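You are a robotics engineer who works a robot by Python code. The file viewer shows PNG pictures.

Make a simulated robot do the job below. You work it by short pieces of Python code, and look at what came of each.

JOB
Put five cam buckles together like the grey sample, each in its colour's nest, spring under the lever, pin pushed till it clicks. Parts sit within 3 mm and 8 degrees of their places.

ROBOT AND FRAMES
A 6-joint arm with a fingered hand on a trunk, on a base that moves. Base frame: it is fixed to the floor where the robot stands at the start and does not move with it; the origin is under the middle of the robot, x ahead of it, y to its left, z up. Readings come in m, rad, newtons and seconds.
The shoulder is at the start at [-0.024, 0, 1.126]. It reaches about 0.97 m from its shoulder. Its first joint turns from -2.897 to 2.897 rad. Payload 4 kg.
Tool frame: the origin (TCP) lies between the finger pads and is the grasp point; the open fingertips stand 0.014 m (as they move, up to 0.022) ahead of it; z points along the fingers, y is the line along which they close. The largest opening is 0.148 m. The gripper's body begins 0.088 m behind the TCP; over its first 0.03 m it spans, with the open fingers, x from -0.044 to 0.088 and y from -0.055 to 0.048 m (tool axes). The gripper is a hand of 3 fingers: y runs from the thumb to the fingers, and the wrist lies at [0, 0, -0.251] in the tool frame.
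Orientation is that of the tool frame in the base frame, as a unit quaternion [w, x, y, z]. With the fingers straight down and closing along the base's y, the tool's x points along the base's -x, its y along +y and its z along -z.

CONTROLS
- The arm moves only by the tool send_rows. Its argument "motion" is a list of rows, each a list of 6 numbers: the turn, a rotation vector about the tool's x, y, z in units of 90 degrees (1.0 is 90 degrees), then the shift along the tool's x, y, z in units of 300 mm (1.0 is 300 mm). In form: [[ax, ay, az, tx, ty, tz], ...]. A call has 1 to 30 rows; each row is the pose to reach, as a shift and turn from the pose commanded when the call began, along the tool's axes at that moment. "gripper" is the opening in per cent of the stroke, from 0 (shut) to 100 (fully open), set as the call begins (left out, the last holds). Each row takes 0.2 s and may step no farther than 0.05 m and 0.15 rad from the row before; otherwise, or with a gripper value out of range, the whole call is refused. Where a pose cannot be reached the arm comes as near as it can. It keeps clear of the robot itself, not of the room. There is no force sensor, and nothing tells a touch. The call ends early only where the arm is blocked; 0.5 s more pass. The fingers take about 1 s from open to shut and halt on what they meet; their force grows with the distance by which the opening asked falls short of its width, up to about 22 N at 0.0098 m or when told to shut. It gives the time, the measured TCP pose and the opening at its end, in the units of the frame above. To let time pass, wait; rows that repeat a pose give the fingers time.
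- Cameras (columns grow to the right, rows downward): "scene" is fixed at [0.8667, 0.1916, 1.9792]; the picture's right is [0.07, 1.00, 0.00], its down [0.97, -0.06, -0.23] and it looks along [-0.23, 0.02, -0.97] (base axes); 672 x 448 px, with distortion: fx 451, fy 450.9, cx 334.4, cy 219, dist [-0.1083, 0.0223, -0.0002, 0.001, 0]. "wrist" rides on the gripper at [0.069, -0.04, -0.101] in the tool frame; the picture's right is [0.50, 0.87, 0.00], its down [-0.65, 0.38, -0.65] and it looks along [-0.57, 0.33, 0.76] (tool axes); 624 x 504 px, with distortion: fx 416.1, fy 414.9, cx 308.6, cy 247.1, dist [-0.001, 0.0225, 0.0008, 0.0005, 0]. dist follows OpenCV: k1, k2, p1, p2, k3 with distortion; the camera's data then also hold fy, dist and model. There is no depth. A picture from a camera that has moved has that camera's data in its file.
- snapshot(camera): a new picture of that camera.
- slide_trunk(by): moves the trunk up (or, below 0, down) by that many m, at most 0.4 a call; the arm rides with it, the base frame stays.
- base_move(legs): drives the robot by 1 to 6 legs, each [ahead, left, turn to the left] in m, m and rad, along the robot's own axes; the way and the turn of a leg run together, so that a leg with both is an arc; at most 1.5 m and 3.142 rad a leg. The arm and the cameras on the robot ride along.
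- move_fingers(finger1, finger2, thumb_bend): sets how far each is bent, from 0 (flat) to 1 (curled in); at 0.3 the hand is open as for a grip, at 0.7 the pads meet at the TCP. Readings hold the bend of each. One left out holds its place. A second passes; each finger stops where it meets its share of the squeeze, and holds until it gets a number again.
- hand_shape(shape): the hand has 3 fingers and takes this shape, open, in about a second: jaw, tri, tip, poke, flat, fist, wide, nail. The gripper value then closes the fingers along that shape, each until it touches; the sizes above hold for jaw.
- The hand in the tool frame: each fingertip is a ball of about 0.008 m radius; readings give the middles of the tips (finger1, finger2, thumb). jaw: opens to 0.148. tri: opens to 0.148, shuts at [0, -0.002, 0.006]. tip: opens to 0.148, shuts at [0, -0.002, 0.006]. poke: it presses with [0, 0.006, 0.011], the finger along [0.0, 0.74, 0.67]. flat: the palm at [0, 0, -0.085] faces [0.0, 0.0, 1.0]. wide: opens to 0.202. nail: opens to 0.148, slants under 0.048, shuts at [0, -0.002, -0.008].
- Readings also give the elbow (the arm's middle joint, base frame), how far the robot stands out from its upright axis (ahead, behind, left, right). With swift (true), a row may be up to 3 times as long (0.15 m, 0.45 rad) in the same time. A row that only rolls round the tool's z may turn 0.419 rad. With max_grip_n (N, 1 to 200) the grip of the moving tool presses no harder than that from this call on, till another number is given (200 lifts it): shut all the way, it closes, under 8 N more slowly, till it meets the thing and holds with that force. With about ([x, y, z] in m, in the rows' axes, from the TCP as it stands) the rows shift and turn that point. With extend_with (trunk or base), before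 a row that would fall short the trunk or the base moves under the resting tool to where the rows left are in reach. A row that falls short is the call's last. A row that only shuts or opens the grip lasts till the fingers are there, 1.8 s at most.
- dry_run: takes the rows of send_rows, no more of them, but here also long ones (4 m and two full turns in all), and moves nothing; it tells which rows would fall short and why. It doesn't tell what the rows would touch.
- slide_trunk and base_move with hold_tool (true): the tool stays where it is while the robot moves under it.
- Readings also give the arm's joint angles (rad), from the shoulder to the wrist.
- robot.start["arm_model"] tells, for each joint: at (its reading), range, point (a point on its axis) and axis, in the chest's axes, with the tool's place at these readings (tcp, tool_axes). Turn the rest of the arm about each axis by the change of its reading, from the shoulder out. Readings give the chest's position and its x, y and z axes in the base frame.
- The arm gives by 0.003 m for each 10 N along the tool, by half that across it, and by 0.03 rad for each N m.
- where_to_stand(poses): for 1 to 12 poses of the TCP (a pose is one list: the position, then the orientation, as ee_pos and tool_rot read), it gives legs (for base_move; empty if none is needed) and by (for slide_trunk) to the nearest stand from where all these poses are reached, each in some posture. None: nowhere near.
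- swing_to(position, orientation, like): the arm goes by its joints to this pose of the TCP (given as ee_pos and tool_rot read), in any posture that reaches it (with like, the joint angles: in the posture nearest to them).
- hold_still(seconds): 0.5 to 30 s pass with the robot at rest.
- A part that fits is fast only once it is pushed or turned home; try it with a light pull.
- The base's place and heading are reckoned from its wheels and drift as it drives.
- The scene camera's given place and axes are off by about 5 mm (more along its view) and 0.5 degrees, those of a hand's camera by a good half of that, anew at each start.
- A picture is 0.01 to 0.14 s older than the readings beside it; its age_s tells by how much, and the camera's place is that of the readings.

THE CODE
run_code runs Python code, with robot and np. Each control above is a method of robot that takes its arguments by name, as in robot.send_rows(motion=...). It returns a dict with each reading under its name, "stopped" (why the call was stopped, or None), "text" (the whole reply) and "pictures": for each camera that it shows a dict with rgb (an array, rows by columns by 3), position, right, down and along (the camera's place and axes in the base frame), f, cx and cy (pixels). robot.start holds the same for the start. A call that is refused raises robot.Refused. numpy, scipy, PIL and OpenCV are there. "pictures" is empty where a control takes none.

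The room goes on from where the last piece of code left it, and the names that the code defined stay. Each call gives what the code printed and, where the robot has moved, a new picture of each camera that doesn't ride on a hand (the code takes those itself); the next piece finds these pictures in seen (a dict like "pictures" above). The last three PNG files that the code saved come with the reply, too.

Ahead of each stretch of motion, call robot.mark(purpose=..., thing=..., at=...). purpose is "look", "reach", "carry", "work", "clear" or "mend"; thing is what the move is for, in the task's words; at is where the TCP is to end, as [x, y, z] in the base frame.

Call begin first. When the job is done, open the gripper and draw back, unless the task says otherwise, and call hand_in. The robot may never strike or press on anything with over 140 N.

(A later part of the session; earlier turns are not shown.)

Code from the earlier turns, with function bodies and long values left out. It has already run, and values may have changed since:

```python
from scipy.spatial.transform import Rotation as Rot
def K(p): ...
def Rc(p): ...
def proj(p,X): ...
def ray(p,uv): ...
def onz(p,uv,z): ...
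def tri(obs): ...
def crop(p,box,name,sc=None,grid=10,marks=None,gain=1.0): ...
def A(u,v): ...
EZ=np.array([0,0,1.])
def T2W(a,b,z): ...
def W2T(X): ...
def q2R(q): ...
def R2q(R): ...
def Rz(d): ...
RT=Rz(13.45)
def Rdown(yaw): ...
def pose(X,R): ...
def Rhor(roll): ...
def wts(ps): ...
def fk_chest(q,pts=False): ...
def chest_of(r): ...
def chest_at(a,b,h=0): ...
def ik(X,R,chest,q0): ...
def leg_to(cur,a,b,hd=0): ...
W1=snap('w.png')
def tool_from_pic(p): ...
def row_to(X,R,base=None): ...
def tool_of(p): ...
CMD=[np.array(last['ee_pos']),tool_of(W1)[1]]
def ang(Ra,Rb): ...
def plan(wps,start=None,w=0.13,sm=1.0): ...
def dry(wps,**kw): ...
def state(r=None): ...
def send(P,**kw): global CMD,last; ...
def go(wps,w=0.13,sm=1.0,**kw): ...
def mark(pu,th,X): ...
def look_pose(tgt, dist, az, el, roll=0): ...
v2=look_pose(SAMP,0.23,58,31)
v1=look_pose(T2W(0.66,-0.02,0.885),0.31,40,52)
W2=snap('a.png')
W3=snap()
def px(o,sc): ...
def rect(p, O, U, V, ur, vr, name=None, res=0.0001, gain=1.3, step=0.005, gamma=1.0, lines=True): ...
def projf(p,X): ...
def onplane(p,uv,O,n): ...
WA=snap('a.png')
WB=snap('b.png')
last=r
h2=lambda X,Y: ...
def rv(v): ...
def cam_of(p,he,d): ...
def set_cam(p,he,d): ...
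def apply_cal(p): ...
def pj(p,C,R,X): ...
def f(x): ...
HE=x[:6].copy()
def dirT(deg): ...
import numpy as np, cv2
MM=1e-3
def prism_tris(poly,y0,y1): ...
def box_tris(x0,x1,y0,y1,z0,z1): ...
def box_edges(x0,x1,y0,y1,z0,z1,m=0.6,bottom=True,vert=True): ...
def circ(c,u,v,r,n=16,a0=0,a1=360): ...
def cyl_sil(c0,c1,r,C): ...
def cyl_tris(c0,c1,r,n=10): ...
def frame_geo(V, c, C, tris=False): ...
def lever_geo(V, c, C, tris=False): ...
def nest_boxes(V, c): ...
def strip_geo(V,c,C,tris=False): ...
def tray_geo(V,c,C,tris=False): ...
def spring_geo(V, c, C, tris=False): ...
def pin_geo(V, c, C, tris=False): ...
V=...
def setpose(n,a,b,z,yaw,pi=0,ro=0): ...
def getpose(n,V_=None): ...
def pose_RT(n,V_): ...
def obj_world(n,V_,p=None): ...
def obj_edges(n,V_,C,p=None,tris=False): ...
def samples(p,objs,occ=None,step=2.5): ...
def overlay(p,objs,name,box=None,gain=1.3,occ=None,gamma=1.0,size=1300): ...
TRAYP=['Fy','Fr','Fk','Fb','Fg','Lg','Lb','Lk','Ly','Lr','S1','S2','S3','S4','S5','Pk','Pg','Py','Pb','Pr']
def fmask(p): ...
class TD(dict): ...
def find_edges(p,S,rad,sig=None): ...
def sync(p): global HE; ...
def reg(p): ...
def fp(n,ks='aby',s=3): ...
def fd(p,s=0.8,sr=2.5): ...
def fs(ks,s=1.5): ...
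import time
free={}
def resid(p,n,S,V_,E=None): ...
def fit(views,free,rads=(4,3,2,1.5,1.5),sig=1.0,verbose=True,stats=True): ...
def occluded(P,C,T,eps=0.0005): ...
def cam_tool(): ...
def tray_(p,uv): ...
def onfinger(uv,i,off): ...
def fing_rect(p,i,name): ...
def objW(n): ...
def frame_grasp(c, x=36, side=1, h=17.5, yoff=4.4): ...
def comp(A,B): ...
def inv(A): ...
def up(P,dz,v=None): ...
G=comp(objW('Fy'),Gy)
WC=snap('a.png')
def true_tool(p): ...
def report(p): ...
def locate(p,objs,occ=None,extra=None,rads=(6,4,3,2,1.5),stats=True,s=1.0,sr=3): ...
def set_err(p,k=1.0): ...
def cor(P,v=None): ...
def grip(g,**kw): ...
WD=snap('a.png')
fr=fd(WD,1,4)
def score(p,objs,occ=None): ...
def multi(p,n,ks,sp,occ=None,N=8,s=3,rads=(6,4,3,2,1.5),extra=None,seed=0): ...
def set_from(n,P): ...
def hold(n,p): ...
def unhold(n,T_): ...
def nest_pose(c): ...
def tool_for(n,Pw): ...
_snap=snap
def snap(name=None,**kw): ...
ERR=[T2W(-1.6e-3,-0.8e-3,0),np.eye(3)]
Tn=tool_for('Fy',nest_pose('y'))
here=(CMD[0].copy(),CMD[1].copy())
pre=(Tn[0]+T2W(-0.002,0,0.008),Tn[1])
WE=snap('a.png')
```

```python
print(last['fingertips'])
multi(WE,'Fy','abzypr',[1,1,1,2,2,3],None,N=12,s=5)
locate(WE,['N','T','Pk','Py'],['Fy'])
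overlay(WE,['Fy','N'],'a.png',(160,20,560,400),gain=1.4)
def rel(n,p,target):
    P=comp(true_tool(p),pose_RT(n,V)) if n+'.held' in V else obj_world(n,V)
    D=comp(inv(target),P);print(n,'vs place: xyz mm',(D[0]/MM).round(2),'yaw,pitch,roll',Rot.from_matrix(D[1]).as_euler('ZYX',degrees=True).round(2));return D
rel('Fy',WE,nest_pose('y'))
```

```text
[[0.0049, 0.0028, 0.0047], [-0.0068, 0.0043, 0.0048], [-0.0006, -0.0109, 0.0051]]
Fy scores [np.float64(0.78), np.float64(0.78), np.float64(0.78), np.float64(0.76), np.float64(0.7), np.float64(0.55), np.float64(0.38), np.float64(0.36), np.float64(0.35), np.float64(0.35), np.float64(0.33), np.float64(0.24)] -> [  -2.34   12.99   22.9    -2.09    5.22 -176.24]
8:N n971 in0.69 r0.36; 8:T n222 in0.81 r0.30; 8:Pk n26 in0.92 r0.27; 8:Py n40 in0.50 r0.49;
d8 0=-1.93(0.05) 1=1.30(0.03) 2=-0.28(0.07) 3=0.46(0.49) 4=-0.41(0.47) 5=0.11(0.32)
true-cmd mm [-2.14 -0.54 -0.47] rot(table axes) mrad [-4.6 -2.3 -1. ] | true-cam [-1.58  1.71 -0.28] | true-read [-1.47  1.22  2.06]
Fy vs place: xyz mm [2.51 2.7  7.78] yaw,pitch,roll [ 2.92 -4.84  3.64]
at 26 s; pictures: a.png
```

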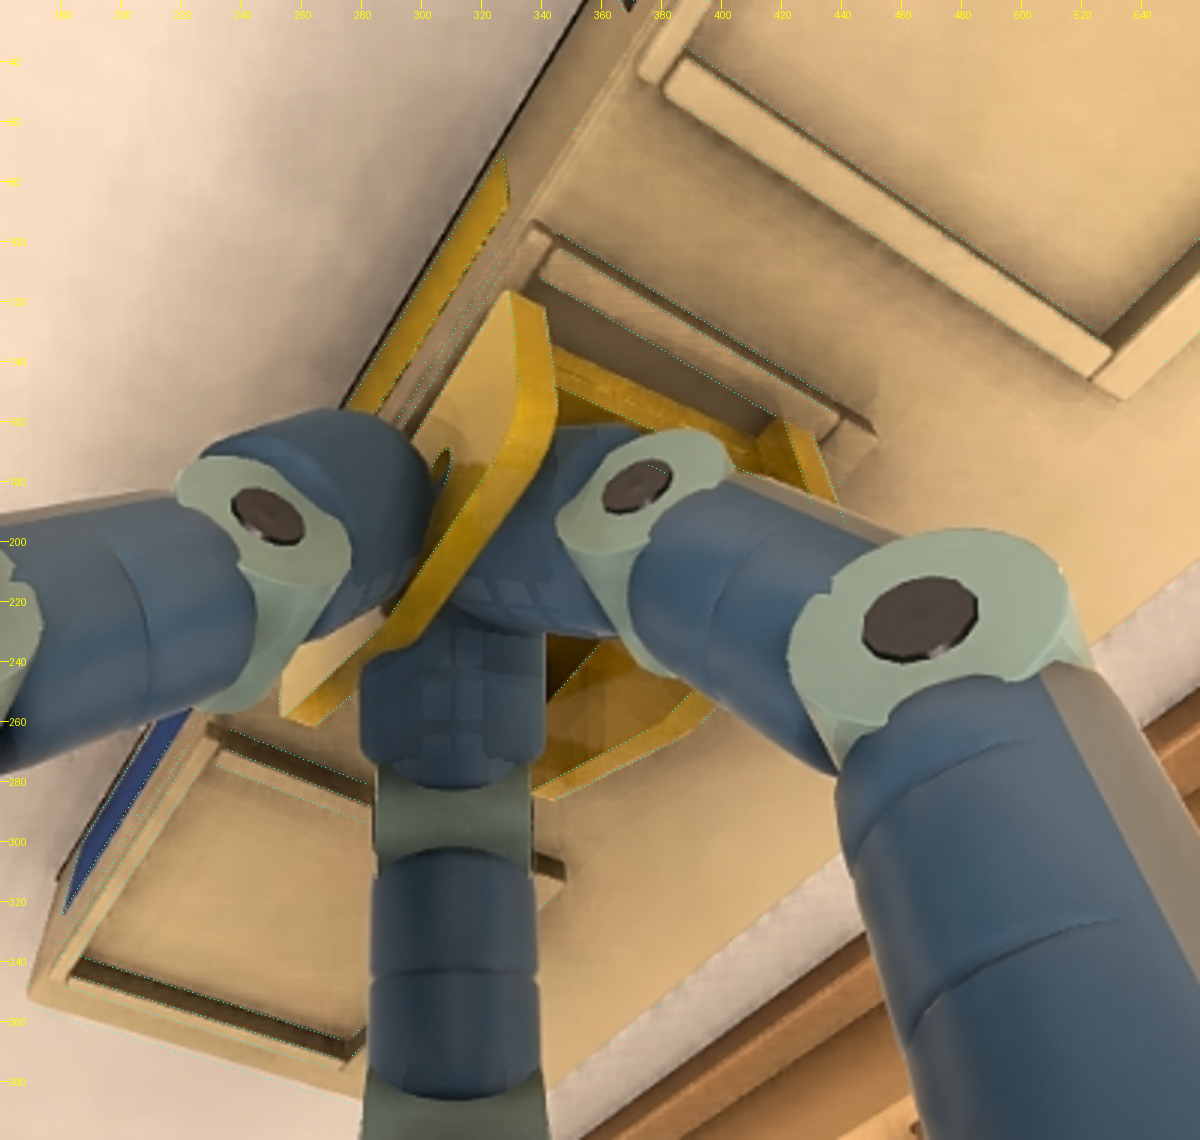

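```python
set_err(WE)
Tn=tool_for('Fy',nest_pose('y'))
go([cor(up(Tn,0.0055),0.004)],w=0.06)
WF=snap()
multi(WF,'Fy','abzypr',[.5,.5,.5,1,1,1],None,N=5,s=3,rads=(4,3,2,1.5))
locate(WF,['N','T','Pk','Py'],['Fy'])
rel('Fy',WF,nest_pose('y'));print(last['fingertips'])
overlay(WF,['Fy','N'],'a.png',(220,60,480,320),gain=1.4,size=1100)
```

```text
t 27.3 T [ 0.5822 -0.011   0.9147] err mm [-0.7 -1.4 -2.6] rot err 0.003 gap 0.005 bend [0.71, 0.7, 0.67] q [-0.14, 0.237, 0.0, 2.339, -0.288, 0.394, 0.389] stop None
pic 9 6 tool [ 0.5817 -0.0116  0.9159]
Fy scores [np.float64(0.77), np.float64(0.76), np.float64(0.76), np.float64(0.75), np.float64(0.74)] -> [  -2.47   13.1    23.4    -2.29    5.04 -176.18]
9:N n967 in0.78 r0.29; 9:T n196 in0.80 r0.29; 9:Pk n60 in0.87 r0.30; 9:Py n29 in0.38 r0.55;
d9 0=-1.93(0.05) 1=1.32(0.03) 2=1.14(0.07) 3=1.61(0.51) 4=1.56(0.46) 5=-2.36(0.30)
true-cmd mm [-2.72 -0.25 -0.21] rot(table axes) mrad [3.1 1.  2.1] | true-cam [-1.57  1.73  1.14] | true-read [-2.06  1.11  2.34]
Fy vs place: xyz mm [0.32 0.5  5.2 ] yaw,pitch,roll [ 0.36 -0.25  0.26]
[[0.0049, 0.0028, 0.0047], [-0.0068, 0.0043, 0.0048], [-0.0006, -0.0109, 0.0051]]
at 27 s; pictures: scene, a.png
```

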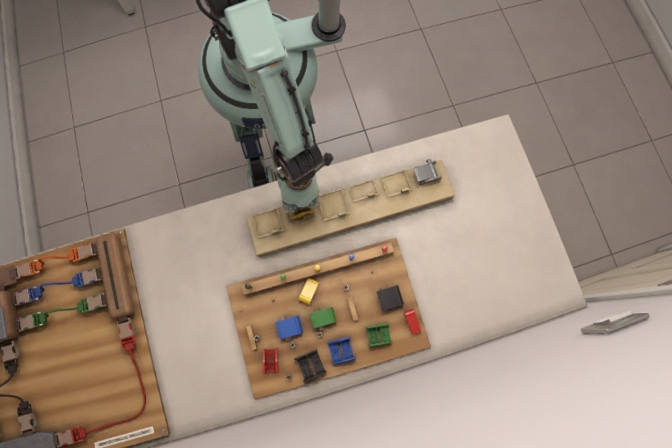

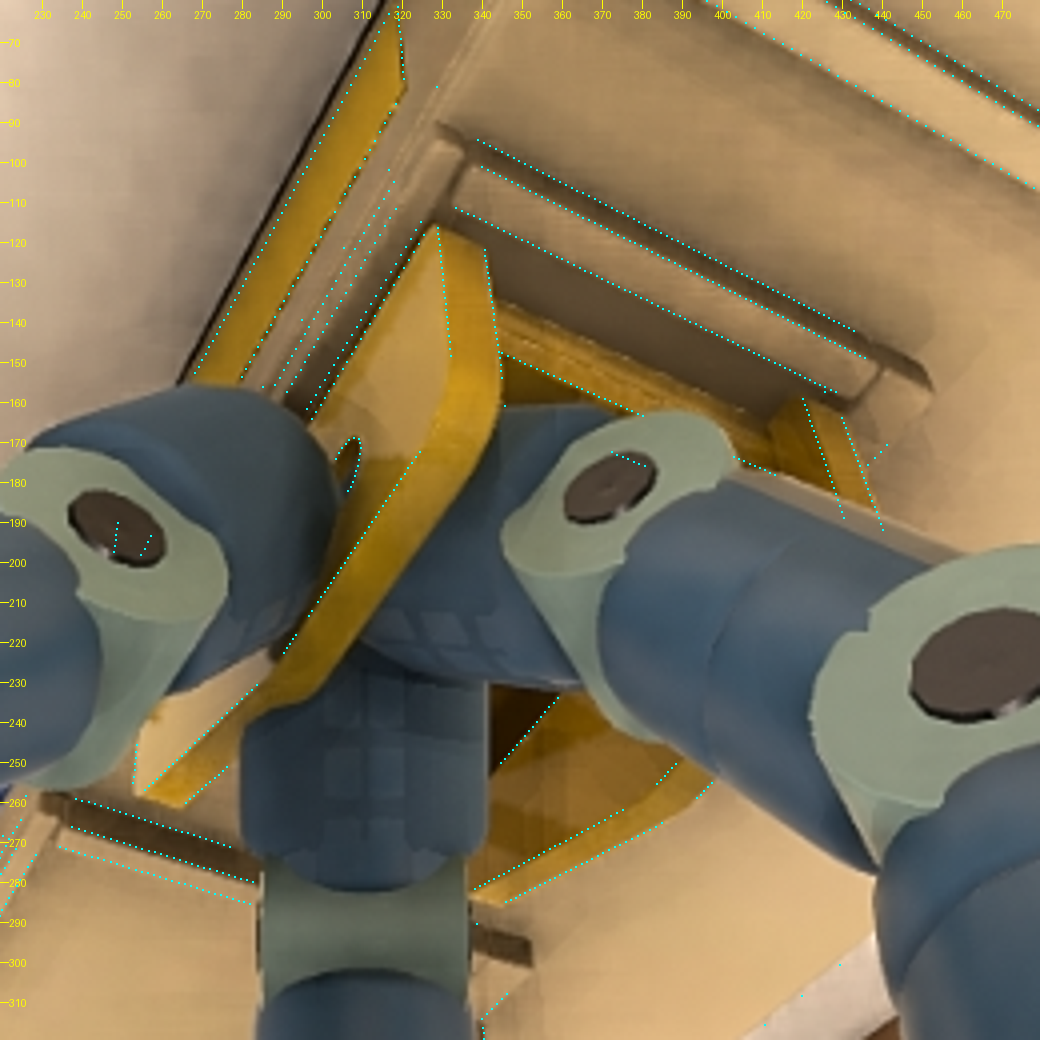

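```python
set_err(WF)
Tn=tool_for('Fy',nest_pose('y'))
go([cor(up(Tn,0.0045),0.003),cor(up(Tn,0.0002),0.003)])
unhold('Fy',Tn)
mark('clear','yellow buckle frame',Tn[0]+EZ*0.04)
grip(13)
go([cor(up(Tn,0.04),0.02)])
WG=snap()
locate(WG,['N','T','Pk','Py'],['Fy'])
multi(WG,'Fy','abzypr',[.5,.5,.5,1,1,1],['N'],N=4,s=3,rads=(4,3,2,1.5))
rel('Fy',WG,nest_pose('y'))
overlay(WG,['Fy','N'],'a.png',(200,20,480,300),gain=1.4,size=1100)
```

```text
t 28.3 T [ 0.5823 -0.0101  0.9106] err mm [-1.  -0.3 -1.6] rot err 0.005 gap 0.0046 bend [0.71, 0.7, 0.68] q [-0.141, 0.248, 0.0, 2.344, -0.316, 0.372, 0.428] stop None
t 29.6 T [ 0.5822 -0.0104  0.9108] err mm [-1.  -0.6 -1.4] rot err 0.0074 gap 0.0192 bend [0.66, 0.65, 0.65] q [-0.141, 0.246, 0.0, 2.346, -0.316, 0.372, 0.428] stop None
[[0.0128, 0.0083, 0.0048], [-0.0148, 0.0088, 0.0065], [0.0003, -0.0183, 0.0062]]
t 30.9 T [ 0.5823 -0.0105  0.9504] err mm [-1.  -0.7 -1.6] rot err 0.008 gap 0.0192 bend [0.65, 0.65, 0.65] q [-0.145, 0.145, 0.0, 2.327, -0.244, 0.489, 0.353] stop None
pic 10 6 tool [ 0.5813 -0.0105  0.9516]
10:N n915 in0.75 r0.31; 10:T n272 in0.82 r0.27; 10:Pk n56 in0.89 r0.31; 10:Py n53 in0.17 r0.71;
d10 0=-1.22(0.06) 1=0.59(0.04) 2=0.63(0.09) 3=-0.30(0.53) 4=1.06(0.55) 5=0.33(0.31)
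true-cmd mm [-3.02  0.16  0.3 ] rot(table axes) mrad [ 6.1 -4.7 -0.1] | true-cam [-1.05  0.86  0.63] | true-read [-2.06  0.9   1.86]
Fy scores [np.float64(0.88), np.float64(0.88), np.float64(0.88), np.float64(0.87)] -> [594.84 -14.28 889.79  90.48  -0.13  -0.11]
Fy vs place: xyz mm [0.71 0.25 0.17] yaw,pitch,roll [ 0.14 -0.13 -0.11]
at 31 s; pictures: scene, a.png
```

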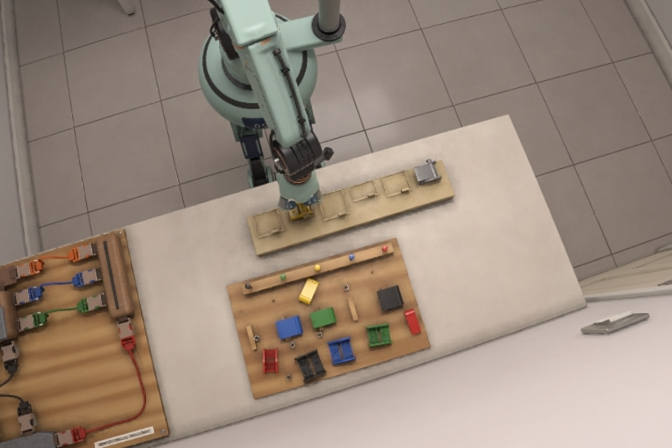

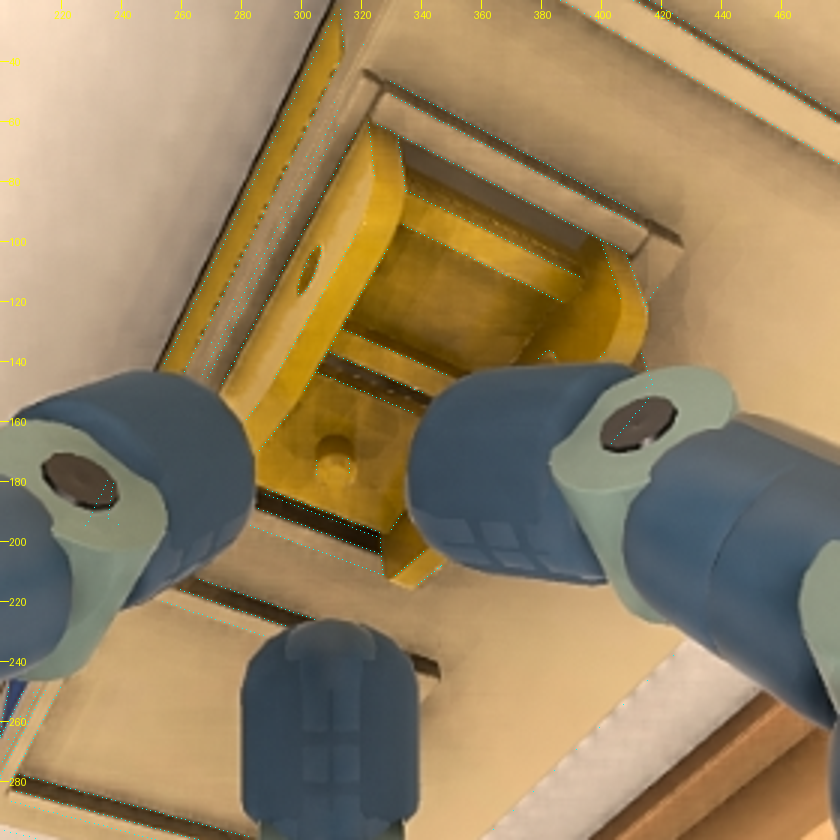

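```python
def clone(n,m):
    for k in list(V):
        if k.startswith(n+'.'): V[m+k[len(n):]]=V[k]
setpose('Fy0',807.24,-182.37,0,12.95);V['Fy0.on']='T'
setpose('Fy1',809.56,-182.68,0,12.04);V['Fy1.on']='T'
setpose('Fy2',-2.4,13.05,23.2,-2.2,5.1,-176.2);V['Fy2.held']=1
TR0=['Fy0']+TRAYP[1:]
VIEWS=[(p,TR0+['T','N']) for p in (W1,W2,WA,WB)]+[(W3,['N']),(WC,['Fy0','T','Lb','Pk','S1','Pg']),(WD,['Fy1','T','Lb','Pk','S1','Fr']),(WE,['Fy2','N','T','Pk','Py']),(WF,['Fy2','N','T','Pk','Py']),(WG,['Fy','N','T','Pk','Py'])]
FREE={k.replace('Fy.','Fy0.'):v for k,v in free.items()}
FREE.update(fp('Fy1'));FREE.update(fp('Fy2','abzypr'));FREE.update(fp('Fy','abzy'))
for v in VIEWS: FREE.update(fd(v[0],0.9,2.0))
t0=time.time();fit(VIEWS,FREE,rads=(2.5,2,1.5,1.5),stats=False);print(time.time()-t0)
for p in (W2,W3,WA,WB,WC,WD,WE,WF,WG):
    X,R=true_tool(p);print(W2T(X),(W2T(X-p['cmd'][0])*1e3).round(2),(W2T(Rot.from_matrix(R@p['cmd'][1].T).as_rotvec())*1e3).round(1))
```

```text
Fb a=950.67(0.39) b=-14.51(0.47) y=87.83(0.16)
Fg a=941.66(0.44) b=82.09(0.48) y=-98.46(0.22)
Fk a=963.05(0.38) b=-95.00(0.48) y=-83.81(0.16)
Fr a=926.59(0.39) b=-182.67(0.45) y=-12.60(0.21)
Fy a=594.82(0.34) b=-14.81(0.36) z=889.44(0.96) y=90.46(0.16)
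Fy0 a=807.06(0.35) b=-182.64(0.34) y=12.87(0.13)
Fy1 a=809.31(0.35) b=-183.00(0.35) y=12.06(0.14)
Fy2 a=-2.05(0.35) b=12.20(0.34) z=23.35(0.95) y=-2.27(0.13) p=5.07(0.25) r=-176.20(0.14)
Lb a=863.55(0.33) b=-98.71(0.39) y=89.13(0.15) p=0.34(0.61) z=8.47(0.17)
Lg a=864.58(0.36) b=-14.01(0.40) y=89.58(0.24) p=0.29(0.64) z=8.37(0.21)
Lk a=866.06(0.52) b=154.00(0.46) y=89.60(0.30) p=0.03(0.63) z=9.17(0.32)
Lr a=915.87(0.66) b=168.65(0.54) y=182.57(0.36) p=-18.16(0.68) z=9.39(0.42)
Ly a=809.11(0.32) b=-63.19(0.34) y=-40.17(0.17) p=-16.62(0.63) z=8.74(0.17)
N a=573.08(0.33) b=-148.95(0.34) y=90.39(0.08) z=889.21(0.92)
Pb a=748.38(0.40) b=71.78(0.35) z=928.73(1.00) p=-1.61(0.76) r=-0.17(0.39)
Pg a=747.01(0.32) b=-96.93(0.31) z=922.30(0.92) p=-0.06(0.47) r=0.11(0.25)
Pk a=745.83(0.34) b=-181.23(0.32) z=934.47(0.92) p=-0.06(0.23) r=0.08(0.17)
Pr a=749.44(0.48) b=155.64(0.46) z=909.92(0.99) p=-0.86(1.06) r=-0.17(1.19)
Py a=747.74(0.33) b=-12.39(0.32) z=914.35(0.92) p=-0.47(0.61) r=-0.48(0.46)
S1 a=866.33(0.37) b=-200.72(0.41)
S2 a=906.71(0.42) b=-121.65(0.48)
S3 a=900.07(0.46) b=-51.39(0.46)
S4 a=810.86(0.42) b=41.52(0.40)
S5 a=975.34(0.50) b=-150.52(0.57)
T a=720.26(0.38) b=-242.07(0.33) y=89.31(0.08) z=866.92(0.92)
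d0 0=0.89(0.55) 1=-0.17(0.46) 2=-0.09(0.43) 3=2.05(0.88) 4=-0.99(0.90) 5=0.87(0.74)
d1 0=0.14(0.43) 1=0.04(0.43) 2=0.41(0.31) 3=0.92(0.86) 4=0.01(0.82) 5=-2.21(0.70)
d10 0=-0.22(0.36) 1=-0.13(0.40) 2=0.34(0.30) 3=-1.09(0.89) 4=0.12(0.87) 5=1.18(0.74)
d3 0=-0.53(0.61) 1=0.99(0.56) 2=-0.39(0.33) 3=-0.67(1.50) 4=1.21(1.37) 5=-0.10(1.08)
d4 0=0.48(0.41) 1=-0.04(0.40) 2=-0.29(0.33) 3=-1.70(0.98) 4=-0.95(0.91) 5=0.93(0.77)
d5 0=0.87(0.36) 1=-0.92(0.38) 2=-0.21(0.32) 3=-0.68(0.94) 4=0.29(0.95) 5=1.50(0.75)
d6 0=0.01(0.45) 1=0.75(0.45) 2=0.62(0.31) 3=0.67(1.21) 4=-0.92(1.29) 5=0.42(0.95)
d7 0=1.05(0.44) 1=-0.55(0.45) 2=-0.91(0.31) 3=-0.68(1.12) 4=0.29(1.13) 5=-1.57(0.91)
d8 0=-1.14(0.36) 1=0.56(0.39) 2=-0.40(0.30) 3=-0.41(0.88) 4=-0.24(0.82) 5=0.68(0.73)
d9 0=-0.90(0.36) 1=0.57(0.39) 2=0.87(0.30) 3=0.60(0.89) 4=0.70(0.82) 5=-1.64(0.73)
he 0=-1.52(0.34) 1=0.56(0.37) 2=1.46(0.94) 3=5.79(0.73) 4=-2.63(1.16) 5=-2.81(1.18)
wb=52.11(0.09) wy=38.00(0.07) wk=58.01(0.09) wr=32.95(0.09) wg=46.14(0.10) tL=439.90(0.39) tW=280.78(0.32) rx0=36.08(0.39) rx1=420.35(0.38) ry0=12.88(0.10) ry1=36.83(0.12) rH=21.70(0.07) bx=30.93(0.10) by0=111.42(0.15) by1=169.28(0.19) phr=6.52(0.03) nxb=48.87(0.09) nxy=133.29(0.14) nxk=217.62(0.20) nxr=302.09(0.28) nxg=386.40(0.35) sW=99.35(0.15) sL=522.54(0.55) fL=58.11(0.12) fH=23.04(0.08) ft=3.98(0.03) fh0=12.96(0.12) fx1=29.85(0.27) fhx=42.10(0.10) fhz=12.98(0.10) fhr=3.10(0.07) fhr2=3.43(0.10) fp0=2.05(0.11) fp1=23.93(0.11) fpz=3.22(0.09) fr0=8.08(0.04) fr1=12.00(0.03) frz=7.83(0.10) fpx=12.52(0.18) fpr=2.70(0.12) lgap=1.12(0.08) lR=8.91(0.08) lL=47.79(0.17) lt1=13.72(0.46) lt0=9.10(0.47) lt2=8.19(0.17) lu=3.21(0.26) lk=38.42(0.70) lbr=2.92(0.13) nL=59.53(0.07) ngap=1.85(0.09) ny=3.08(0.05) nh=4.12(0.04) nt=3.73(0.02) ntn=2.31(0.04) ntf=5.72(0.05) nb0=4.24(0.12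) nb1=21.76(0.12) nbo=0.13(0.12) nbh=20.16(0.17) lbw=31.35(0.09) lb0=-24.41(0.19) lb1=-7.63(0.16) tH=6.00(1.00) bp=84.36(0.08) bw=5.85(0.03) bH=11.22(0.07) sr=4.65(0.06) sh=11.47(0.22) phh=10.24(0.10) pr=2.95(0.03)
20.84074592590332
[ 0.5679 -0.0959  1.0242] [-2.39 -1.35  0.72] [-3.6  1.2 -1.6]
[0.5531 0.2402 0.9504] [-1.8   0.18 -0.8 ] [-6.9  1.  -3.5]
[0.7691 0.0787 0.9903] [-0.86 -1.35  0.34] [-3.4  1.7 -1.9]
[ 0.8388 -0.0617  0.9754] [-1.16 -1.66  0.39] [ 1.6 -4.7  0.9]
[ 0.8094 -0.1704  0.9205] [-1.82 -1.88  0.32] [ 1.1 -1.2 -3.8]
[ 0.8109 -0.1699  0.8904] [-1.69 -2.02  0.38] [ 0.5 -2.1 -6. ]
[ 0.5799 -0.0112  0.9201] [-1.54 -1.44 -0.59] [-4.4 -3.1 -1.5]
[ 0.581  -0.0109  0.9168] [-1.89 -1.22 -0.48] [ 2.3 -0.   1.4]
[ 0.5811 -0.0106  0.952 ] [-2.21 -0.77  0.02] [ 5.2 -5.5 -1. ]
at 31 s; pictures: none, as the robot has not moved
```

```python
SH=np.array(last['chest position'])+np.array(last['chest axes'])[0]*0.03
CH=chest_of(last)
def lean(P,deg,axis=None):
    c=P[0]+P[1][:,2]*0.006
    h=c-SH;h[2]=0;h/=np.linalg.norm(h)
    if axis is None: axis=np.cross(h,EZ)
    elif axis@np.cross(h,EZ)<0: axis=-axis
    Q=rv(axis*np.radians(deg));return c+Q@(P[0]-c),Q@P[1]
def wdist(P): return round(float(np.linalg.norm(P[0]-P[1][:,2]*0.251-SH)),4)
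def qof(P,q0=None):
    q,e=ik(P[0],P[1],CH,last['joint angles'] if q0 is None else q0);return q.round(2),round(e,4)
ERR=[T2W(-1.6e-3,-1.4e-3,0.2e-3),np.eye(3)]
for c,side,x,dg in [('b',1,34,3),('g',-1,22,2),('k',-1,22,5)]:
    F=objW('F'+c);G=comp(F,frame_grasp(c,x,side));G2=lean(G,dg,F[1][:,0])
    print(c,W2T(G[0]),wdist(G),wdist(G2),qof(G2,[0,1,0,.8,0,1,0]))
    print(robot.dry_run(motion=[row_to(*cor(up(G2,0.06))),row_to(*cor(G2))])['text'][:200])
```

```text
b [ 0.9312 -0.0088  0.8904] 0.7145 0.7011 (array([-0.06,  1.08,  0.  ,  0.72, -0.01,  1.17,  0.06]), np.float64(0.0))
every row is in reach
fingertips at the last pose, as now bent (base frame): [[0.914, 0.225, 0.884], [0.92, 0.195, 0.884], [0.891, 0.205, 0.883]]
g [0.9262 0.0915 0.8904] 0.7183 0.7098 (array([-0.21,  1.13,  0.  ,  0.61, -0.04,  1.24,  0.32]), np.float64(0.0))
every row is in reach
fingertips at the last pose, as now bent (base frame): [[0.888, 0.32, 0.884], [0.891, 0.29, 0.884], [0.862, 0.303, 0.883]]
k [ 0.9398 -0.0905  0.8904] 0.7263 0.7044 (array([ 0.06,  1.1 ,  0.  ,  0.68,  0.03,  1.15, -0.22]), np.float64(0.0))
every row is in reach
fingertips at the last pose, as now bent (base frame): [[0.939, 0.148, 0.885], [0.949, 0.12, 0.885], [0.919, 0.125, 0.882]]
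at 31 s; pictures: scene
```

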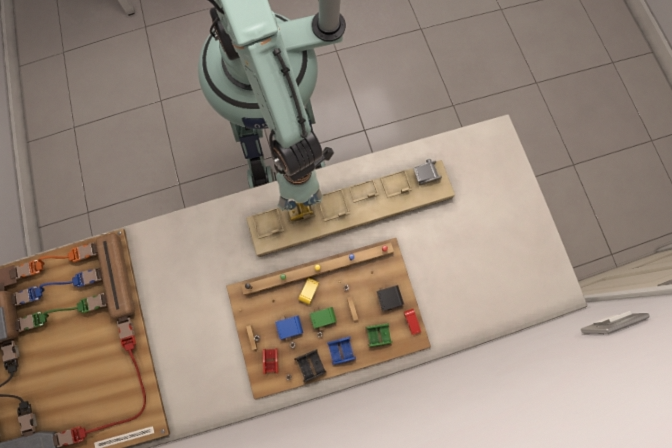

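```python
def cur(): return (CMD[0].copy(),CMD[1].copy())
def present(p,skip=()):
    return [n for n in LIVE if n not in skip]
LIVE=list(TRAYP)
F=objW('Fb');G=lean(comp(F,frame_grasp('b',34,1)),3,F[1][:,0])
mark('reach','blue buckle frame',G[0])
go([(T2W(0.75,-0.01,0.97),G[1]),cor((G[0]+T2W(-0.04,0,0.055),G[1])),cor(up(G,0.025),0.025)],gripper=15)
p=snap('a.png',sc=1)
locate(p,LIVE+['T'],stats=True)
```

```text
t 33.7 T [ 0.9307 -0.0103  0.9141] err mm [-1.8 -2.9 -1.1] rot err 0.003 gap 0.0212 bend [0.64, 0.64, 0.65] q [-0.063, 1.045, 0.0, 0.707, -0.012, 1.206, 0.061] stop None
pic 11 6 tool [ 0.93   -0.0101  0.9148]
11:Fr n192 in0.98 r0.24; 11:Fk n261 in0.96 r0.23; 11:Fb n303 in0.88 r0.25; 11:Fg n62 in0.94 r0.28; 11:Lg n242 in0.66 r0.36; 11:Lb n48 in0.38 r0.40; 11:S1 n4 in0.00 r0.00; 11:S2 n28 in0.82 r0.39; 11:S5 n25 in0.72 r0.50; 11:T n95 in0.75 r0.37;
d11 0=0.97(0.05) 1=0.49(0.04) 2=0.22(0.06) 3=1.09(0.85) 4=-0.59(0.42) 5=0.29(0.32)
true-cmd mm [-1.45 -2.51 -0.17] rot(table axes) mrad [ 1.1  3.  -1.5] | true-cam [1.06 0.25 0.22] | true-read [0.32 0.41 0.94]
at 34 s; pictures: scene, a.png
```

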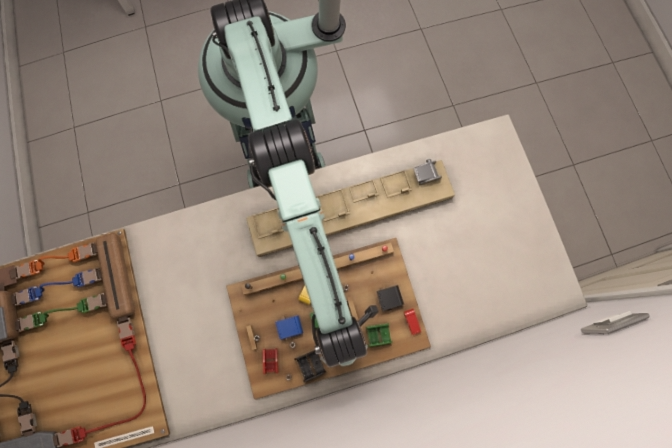

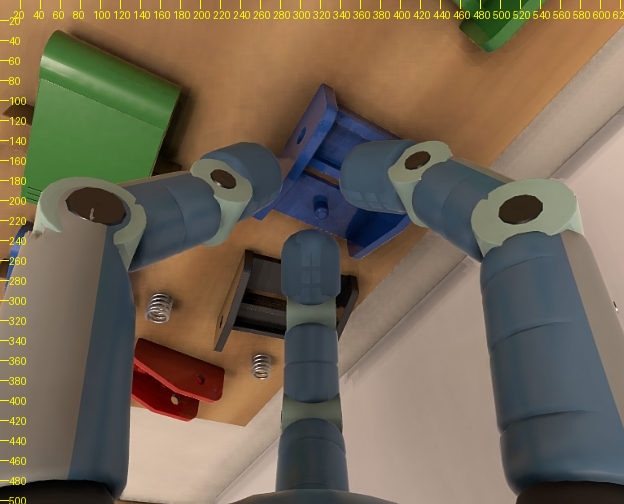

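```python
VIEWS.append((p,['Fr','Fk','Fg','Lg','S2','S5','T']))
set_err(p);ERR[1]=np.eye(3)
go([cor(G,0.012)])
grip(0,max_grip_n=9)
p=snap()
locate(p,[n for n in LIVE if n!='Fb']+['T'],['Fb'])
clone('Fb','Fb0')
multi(p,'Fb','abzypr',1.0,['T'])
overlay(p,['Fb'],'a.png',(210,90,470,330),gain=1.8,size=900)
```

```text
t 34.8 T [ 0.9318 -0.0073  0.8911] err mm [-0.5 -1.1  0.5] rot err 0.0028 gap 0.0212 bend [0.64, 0.64, 0.65] q [-0.065, 1.077, 0.0, 0.714, -0.012, 1.168, 0.063] stop None
t 35.7 T [ 0.9309 -0.0086  0.8893] err mm [-1.4 -2.3 -1.3] rot err 0.0028 gap 0.0051 bend [0.69, 0.69, 0.67] q [-0.065, 1.077, 0.0, 0.714, -0.012, 1.166, 0.063] stop None
[[0.0083, 0.0052, 0.006], [-0.0077, 0.0042, 0.006], [-0.0009, -0.0137, 0.007]]
pic 12 6 tool [ 0.9312 -0.0085  0.8925]
12:Fr n148 in0.96 r0.21; 12:Fk n280 in0.94 r0.26; 12:Fg n150 in0.78 r0.33; 12:Lg n222 in0.47 r0.33; 12:Lb n81 in0.00 r0.19; 12:S2 n14 in0.50 r0.61; 12:S5 n25 in0.68 r0.46; 12:T n70 in0.59 r0.25;
d12 0=0.47(0.04) 1=0.02(0.04) 2=-1.32(0.05) 3=0.45(1.03) 4=1.62(0.42) 5=0.39(0.33)
true-cmd mm [-0.69 -2.34  0.61] rot(table axes) mrad [ 2.4  1.7 -1.2] | true-cam [ 0.46 -0.09 -1.32] | true-read [ 0.73 -0.02  1.89]
Fb scores [np.float64(0.61), np.float64(0.61), np.float64(0.6), np.float64(0.56), np.float64(0.52), np.float64(0.49), np.float64(0.34), np.float64(0.25)] -> [951.76 -14.3   -0.05  87.96  -0.16   0.08]
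at 36 s; pictures: scene, a.png
```

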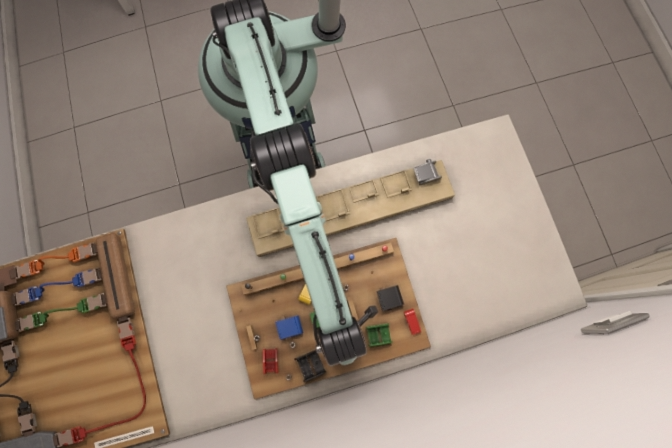

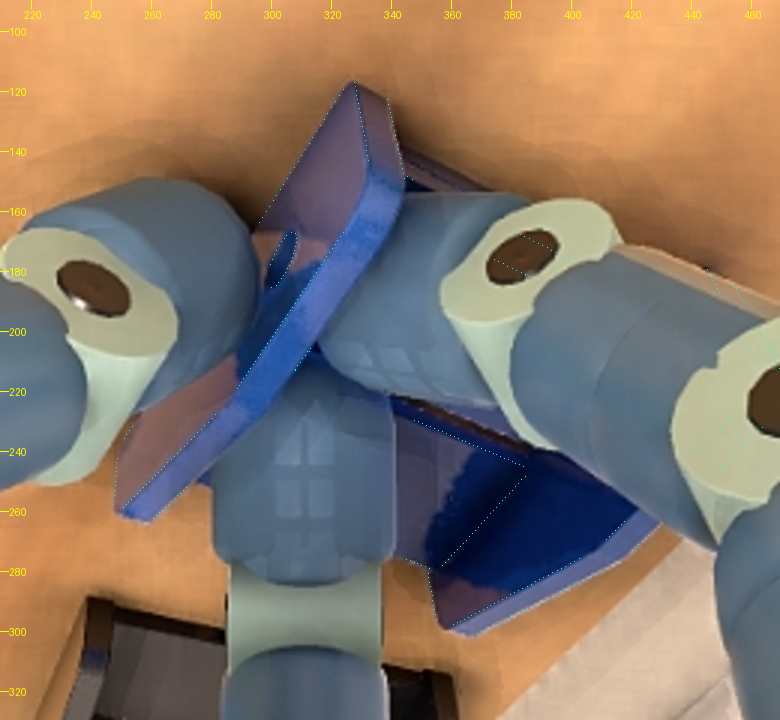

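```python
def fmask(p):
    im=cv2.GaussianBlur(p['rgb'].astype(np.float32),(0,0),1.5)+1;R_,G_,B_=im[...,0],im[...,1],im[...,2]
    m=(((G_>R_*1.03)&(B_/G_>0.78)&(B_/G_<1.5)&(G_/R_<1.75))|((G_>R_*0.99)&(G_<R_*1.2)&(B_/G_>0.66)&(B_/G_<1.0)&(G_>60))).astype(np.uint8)
    k=lambda n:cv2.getStructuringElement(cv2.MORPH_ELLIPSE,(n,n))
    m=cv2.morphologyEx(m,cv2.MORPH_OPEN,k(7))
    m[470:,:115]=1;m[470:,510:]=1;m[488:]=1
    r=np.linalg.norm(p['tips'][:,:2],axis=1) if 'tips' in p else np.array([.082]*3)
    # the grey backs of the thumb and of finger 1
    xl=np.interp(r[2],[.01,.02,.049,.082],[135,105,35,20]);cv2.fillPoly(m,[np.array([[0,380 if r[2]<.025 else 245],[xl-75,235],[xl,235],[90,470],[0,500]],np.int32)],1)
    xr=np.interp(r[0],[.01,.02,.049,.082],[520,560,640,660]);cv2.fillPoly(m,[np.array([[xr+105,470],[xr+25,240],[xr-30,240],[560,470]],np.int32)],1)
    m=cv2.morphologyEx(m,cv2.MORPH_CLOSE,k(9))
    n,lab,st,_=cv2.connectedComponentsWithStats(m);m=np.isin(lab,[i for i in range(1,n) if st[i,4]>2500]).astype(np.uint8)
    n,lab,st,_=cv2.connectedComponentsWithStats(1-m);m|=np.isin(lab,[i for i in range(1,n) if st[i,4]<1500 and abs(st[i,0]+st[i,2]/2-330)>35 and st[i,1]<250]).astype(np.uint8)
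    p['mask']=cv2.dilate(m,k(7))>0
hold('Fb',p);print(getpose('Fb'))
ERR=[T2W(-1.7e-3,-1.3e-3,-0.3e-3),np.eye(3)]
Tn=tool_for('Fb',nest_pose('b'));print(W2T(Tn[0]),qof(Tn))
mark('carry','blue buckle frame',Tn[0])
here=cur();pre=(Tn[0]+T2W(-0.003,0,0.009),Tn[1])
go([up(here,0.025,0.015),(here[0]+T2W(-0.04,-0.01,0.075),here[1],0.03),(T2W(0.72,-0.07,0.975),Tn[1]),cor((Tn[0]+T2W(0.02,0,0.055),Tn[1]),0.035),cor(up(pre,0.022),0.025),cor(pre,0.012)])
p=snap();print(last['fingertips'])
multi(p,'Fb','abzypr',[1,1,1,2,2,3],None,N=12,s=5)
locate(p,['N','T','Pk'],['Fb'])
rel('Fb',p,nest_pose('b'))
overlay(p,['Fb','N'],'a.png',(160,20,560,400),gain=1.4,size=900)
```

```text
[  -4.977    19.0466   25.304    -0.1939    0.0372 -177.0253]
[ 0.5825 -0.095   0.9135] (array([ 0.16,  0.26,  0.  ,  2.31,  0.08,  0.4 , -0.29]), np.float64(0.0))
t 39.6 T [ 0.5802 -0.096   0.922 ] err mm [-1.  -2.3 -0.8] rot err 0.0062 gap 0.0024 bend [0.71, 0.7, 0.68] q [0.164, 0.23, 0.0, 2.316, 0.075, 0.41, -0.276] stop None
pic 13 6 tool [ 0.5805 -0.0949  0.9214]
[[0.0055, 0.0037, 0.0059], [-0.0065, 0.0035, 0.0056], [-0.0004, -0.0112, 0.0057]]
Fb scores [np.float64(0.74), np.float64(0.63), np.float64(0.53), np.float64(0.53), np.float64(0.5), np.float64(0.5), np.float64(0.42), np.float64(0.42), np.float64(0.36), np.float64(0.36), np.float64(0.31), np.float64(0.3)] -> [  -1.87   19.27   25.03   -2.28    3.86 -176.45]
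13:N n618 in0.70 r0.32; 13:T n109 in0.66 r0.33; 13:Pk n21 in0.76 r0.46;
d13 0=-1.45(0.06) 1=-0.82(0.05) 2=2.05(0.15) 3=4.23(1.01) 4=-1.41(1.04) 5=1.52(0.56)
true-cmd mm [-2.28 -1.71  0.71] rot(table axes) mrad [-1.5 -0.1 -2.8] | true-cam [-1.6  -0.46  2.05] | true-read [-1.31  0.62  1.5 ]
Fb vs place: xyz mm [ 2.63  3.36 10.29] yaw,pitch,roll [ 2.12 -3.63  0.57]
at 40 s; pictures: scene, a.png
```

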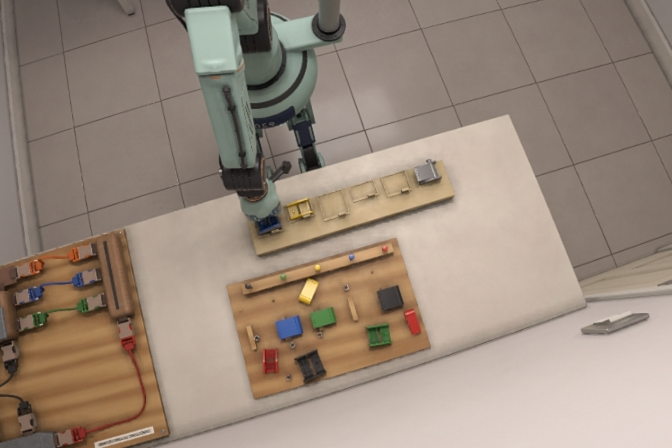

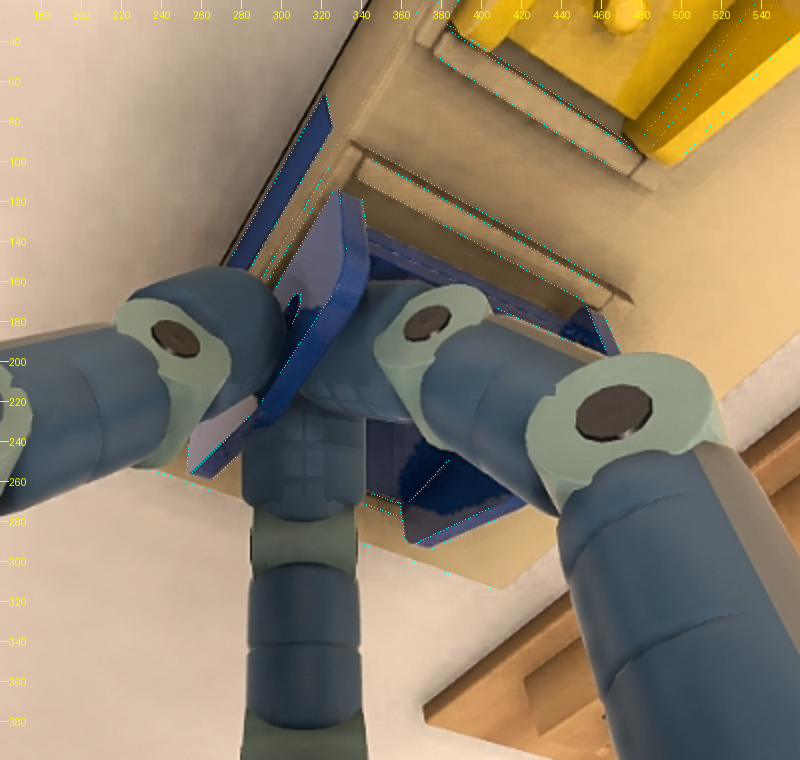

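```python
fr=fd(p,1,2.5);fr.update(fp('Fb','abzypr',2))
fit([(p,['N','T','Pk','Fy','Fb'])],fr,rads=(3,2,1.5,1.5));report(p);rel('Fb',p,nest_pose('b'))
set_err(p);ERR[1]=np.eye(3)
Tn=tool_for('Fb',nest_pose('b'))
go([cor(up(Tn,0.007),0.003),cor(up(Tn,0.0045),0.0025),cor(up(Tn,0.0001),0.003)],w=0.05,sm=0.6)
p=snap()
def joint(p,objs,n,ks='abzypr',s=2,rads=(4,3,2,1.5,1.5),occ=None):
    fr=fd(p,1,2.5);fr.update(fp(n,ks,s));fit([(p,objs+[n],occ)],fr,rads=rads);report(p)
joint(p,['N','T','Pk','Fy'],'Fb');rel('Fb',p,nest_pose('b'))
overlay(p,['Fb','N'],'a.png',(220,60,500,330),gain=1.4,size=900)
```

```text
13:N n503 in0.83 r0.30; 13:T n109 in0.66 r0.38; 13:Pk n21 in0.62 r0.49; 13:Fy n182 in0.90 r0.33; 13:Fb n176 in0.93 r0.29;
Fb a=-1.74(0.14) b=19.19(0.13) z=25.02(0.24) y=-2.27(0.11) p=4.40(0.29) r=-176.33(0.16)
d13 0=-1.44(0.05) 1=-0.88(0.04) 2=1.62(0.11) 3=2.16(0.88) 4=-2.54(0.94) 5=0.58(0.52)
true-cmd mm [-2.28 -1.77  0.27] rot(table axes) mrad [-2.6 -2.2 -2. ] | true-cam [-1.61 -0.52  1.62] | true-read [-1.32  0.56  1.06]
Fb vs place: xyz mm [2.68 3.4  9.91] yaw,pitch,roll [ 2.2  -4.09  0.57]
t 41.0 T [ 0.583  -0.0933  0.9114] err mm [-1.4  0.6 -1.1] rot err 0.0021 gap 0.0025 bend [0.71, 0.7, 0.68] q [0.112, 0.255, 0.0, 2.327, -0.145, 0.36, 0.014] stop None
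pic 14 6 tool [ 0.5834 -0.0958  0.9126]
14:N n525 in0.81 r0.31; 14:T n81 in0.64 r0.39; 14:Fy n194 in0.89 r0.31; 14:Fb n147 in0.54 r0.47;
Fb a=-1.47(0.19) b=19.98(0.21) z=25.42(0.32) y=-2.95(0.13) p=4.96(0.44) r=-179.03(0.36)
d14 0=-1.51(0.05) 1=0.16(0.03) 2=0.53(0.11) 3=2.00(0.88) 4=-1.11(0.92) 5=-1.18(0.72)
true-cmd mm [-2.46 -1.42  0.58] rot(table axes) mrad [0.7 3.2 1.5] | true-cam [-1.43  0.51  0.53] | true-read [-1.05 -1.98  1.7 ]
Fb vs place: xyz mm [ 0.62 -0.58 -0.02] yaw,pitch,roll [ 0.79 -0.56 -2.46]
at 41 s; pictures: scene, a.png
```

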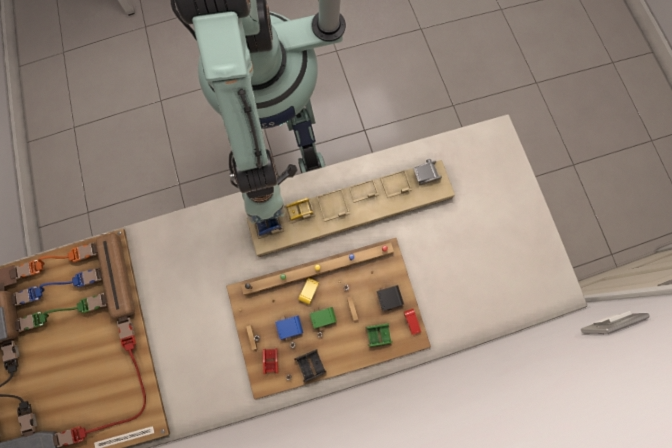

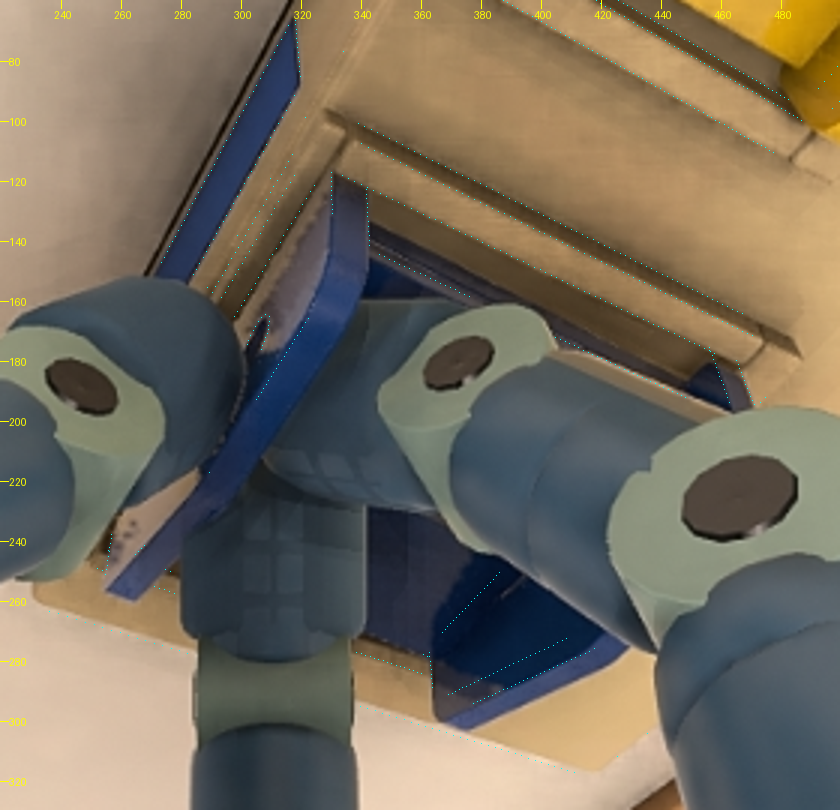

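```python
multi(p,'Fb','abzypr',[.7,.7,1,1,1.5,3],['N'],N=14,s=5)
rel('Fb',p,nest_pose('b'))
def corners(n,p,c):
    P=comp(true_tool(p),pose_RT(n,V)) if n+'.held' in V else obj_world(n,V)
    D=comp(inv(nest_pose(c)),P);w=V['w'+c]/2
    print('corners (nest half size %.2f x %.2f):'%(V['nL']/2,w+V['ngap']/2),[tuple((D[0]/MM+D[1]@np.array([sx*29,sy*w,0])).round(1).tolist()) for sx in(-1,1) for sy in (1,-1)])
corners('Fb',p,'b')
overlay(p,['Fb','N'],'a.png',(220,60,500,330),gain=1.6,size=1200)
crop(seen['scene'],(245,195,325,250),'b.png',sc=12)
```

```text
Fb scores [np.float64(0.57), np.float64(0.55), np.float64(0.53), np.float64(0.53), np.float64(0.53), np.float64(0.52), np.float64(0.45), np.float64(0.4), np.float64(0.4), np.float64(0.37), np.float64(0.36), np.float64(0.35), np.float64(0.34), np.float64(0.33)] -> [  -2.62   20.59   23.16   -3.24    4.98 -182.09]
Fb vs place: xyz mm [-0.38 -1.    2.34] yaw,pitch,roll [ 1.09 -0.56 -5.49]
corners (nest half size 29.77 x 26.98): [(-29.8, 24.4, -0.4), (-28.9, -27.5, 4.6), (28.1, 25.5, 0.1), (29.1, -26.4, 5.1)]
at 41 s; pictures: a.png, b.png
```

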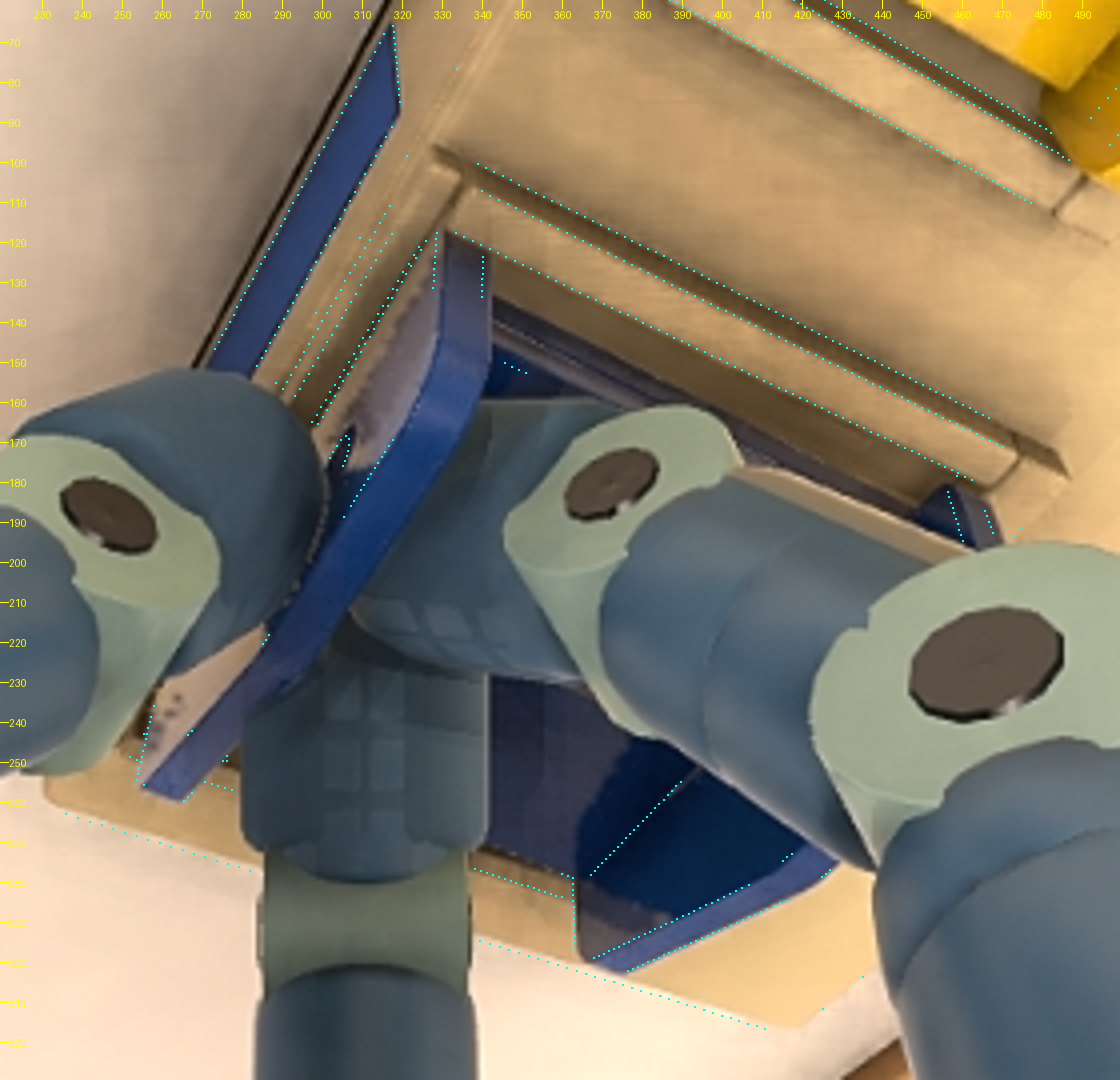

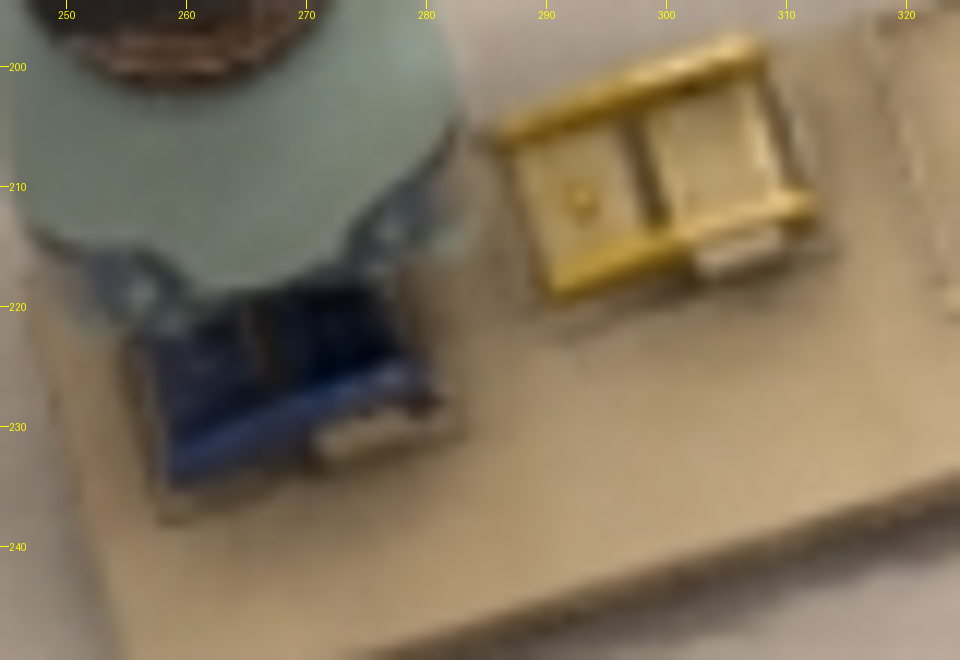

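```python
setpose('Fb',-1.5,20.3,23.6,-3.0,4.9,-182.0)
multi(p,'Fb','abzypr',[.4,.4,.5,.5,.8,1],['N'],N=20,s=5,rads=(3,2,1.5,1.5),seed=3)
rel('Fb',p,nest_pose('b'));corners('Fb',p,'b')
overlay(p,['Fb','N'],'a.png',(220,60,500,330),gain=1.6,size=1200)
```

```text
Fb scores [np.float64(0.74), np.float64(0.73), np.float64(0.73), np.float64(0.73), np.float64(0.73), np.float64(0.73), np.float64(0.73), np.float64(0.73), np.float64(0.72), np.float64(0.71), np.float64(0.71), np.float64(0.57), np.float64(0.57), np.float64(0.51), np.float64(0.49), np.float64(0.48), np.float64(0.48), np.float64(0.46), np.float64(0.42), np.float64(0.41)] -> [  -1.8    20.35   22.72   -2.81    4.18 -181.96]
Fb vs place: xyz mm [ 0.47 -0.77  2.72] yaw,pitch,roll [ 0.61  0.21 -5.41]
corners (nest half size 29.77 x 26.98): [(-28.8, 24.9, 0.4), (-28.2, -27.0, 5.3), (29.2, 25.5, 0.2), (29.8, -26.4, 5.1)]
at 41 s; pictures: a.png
```

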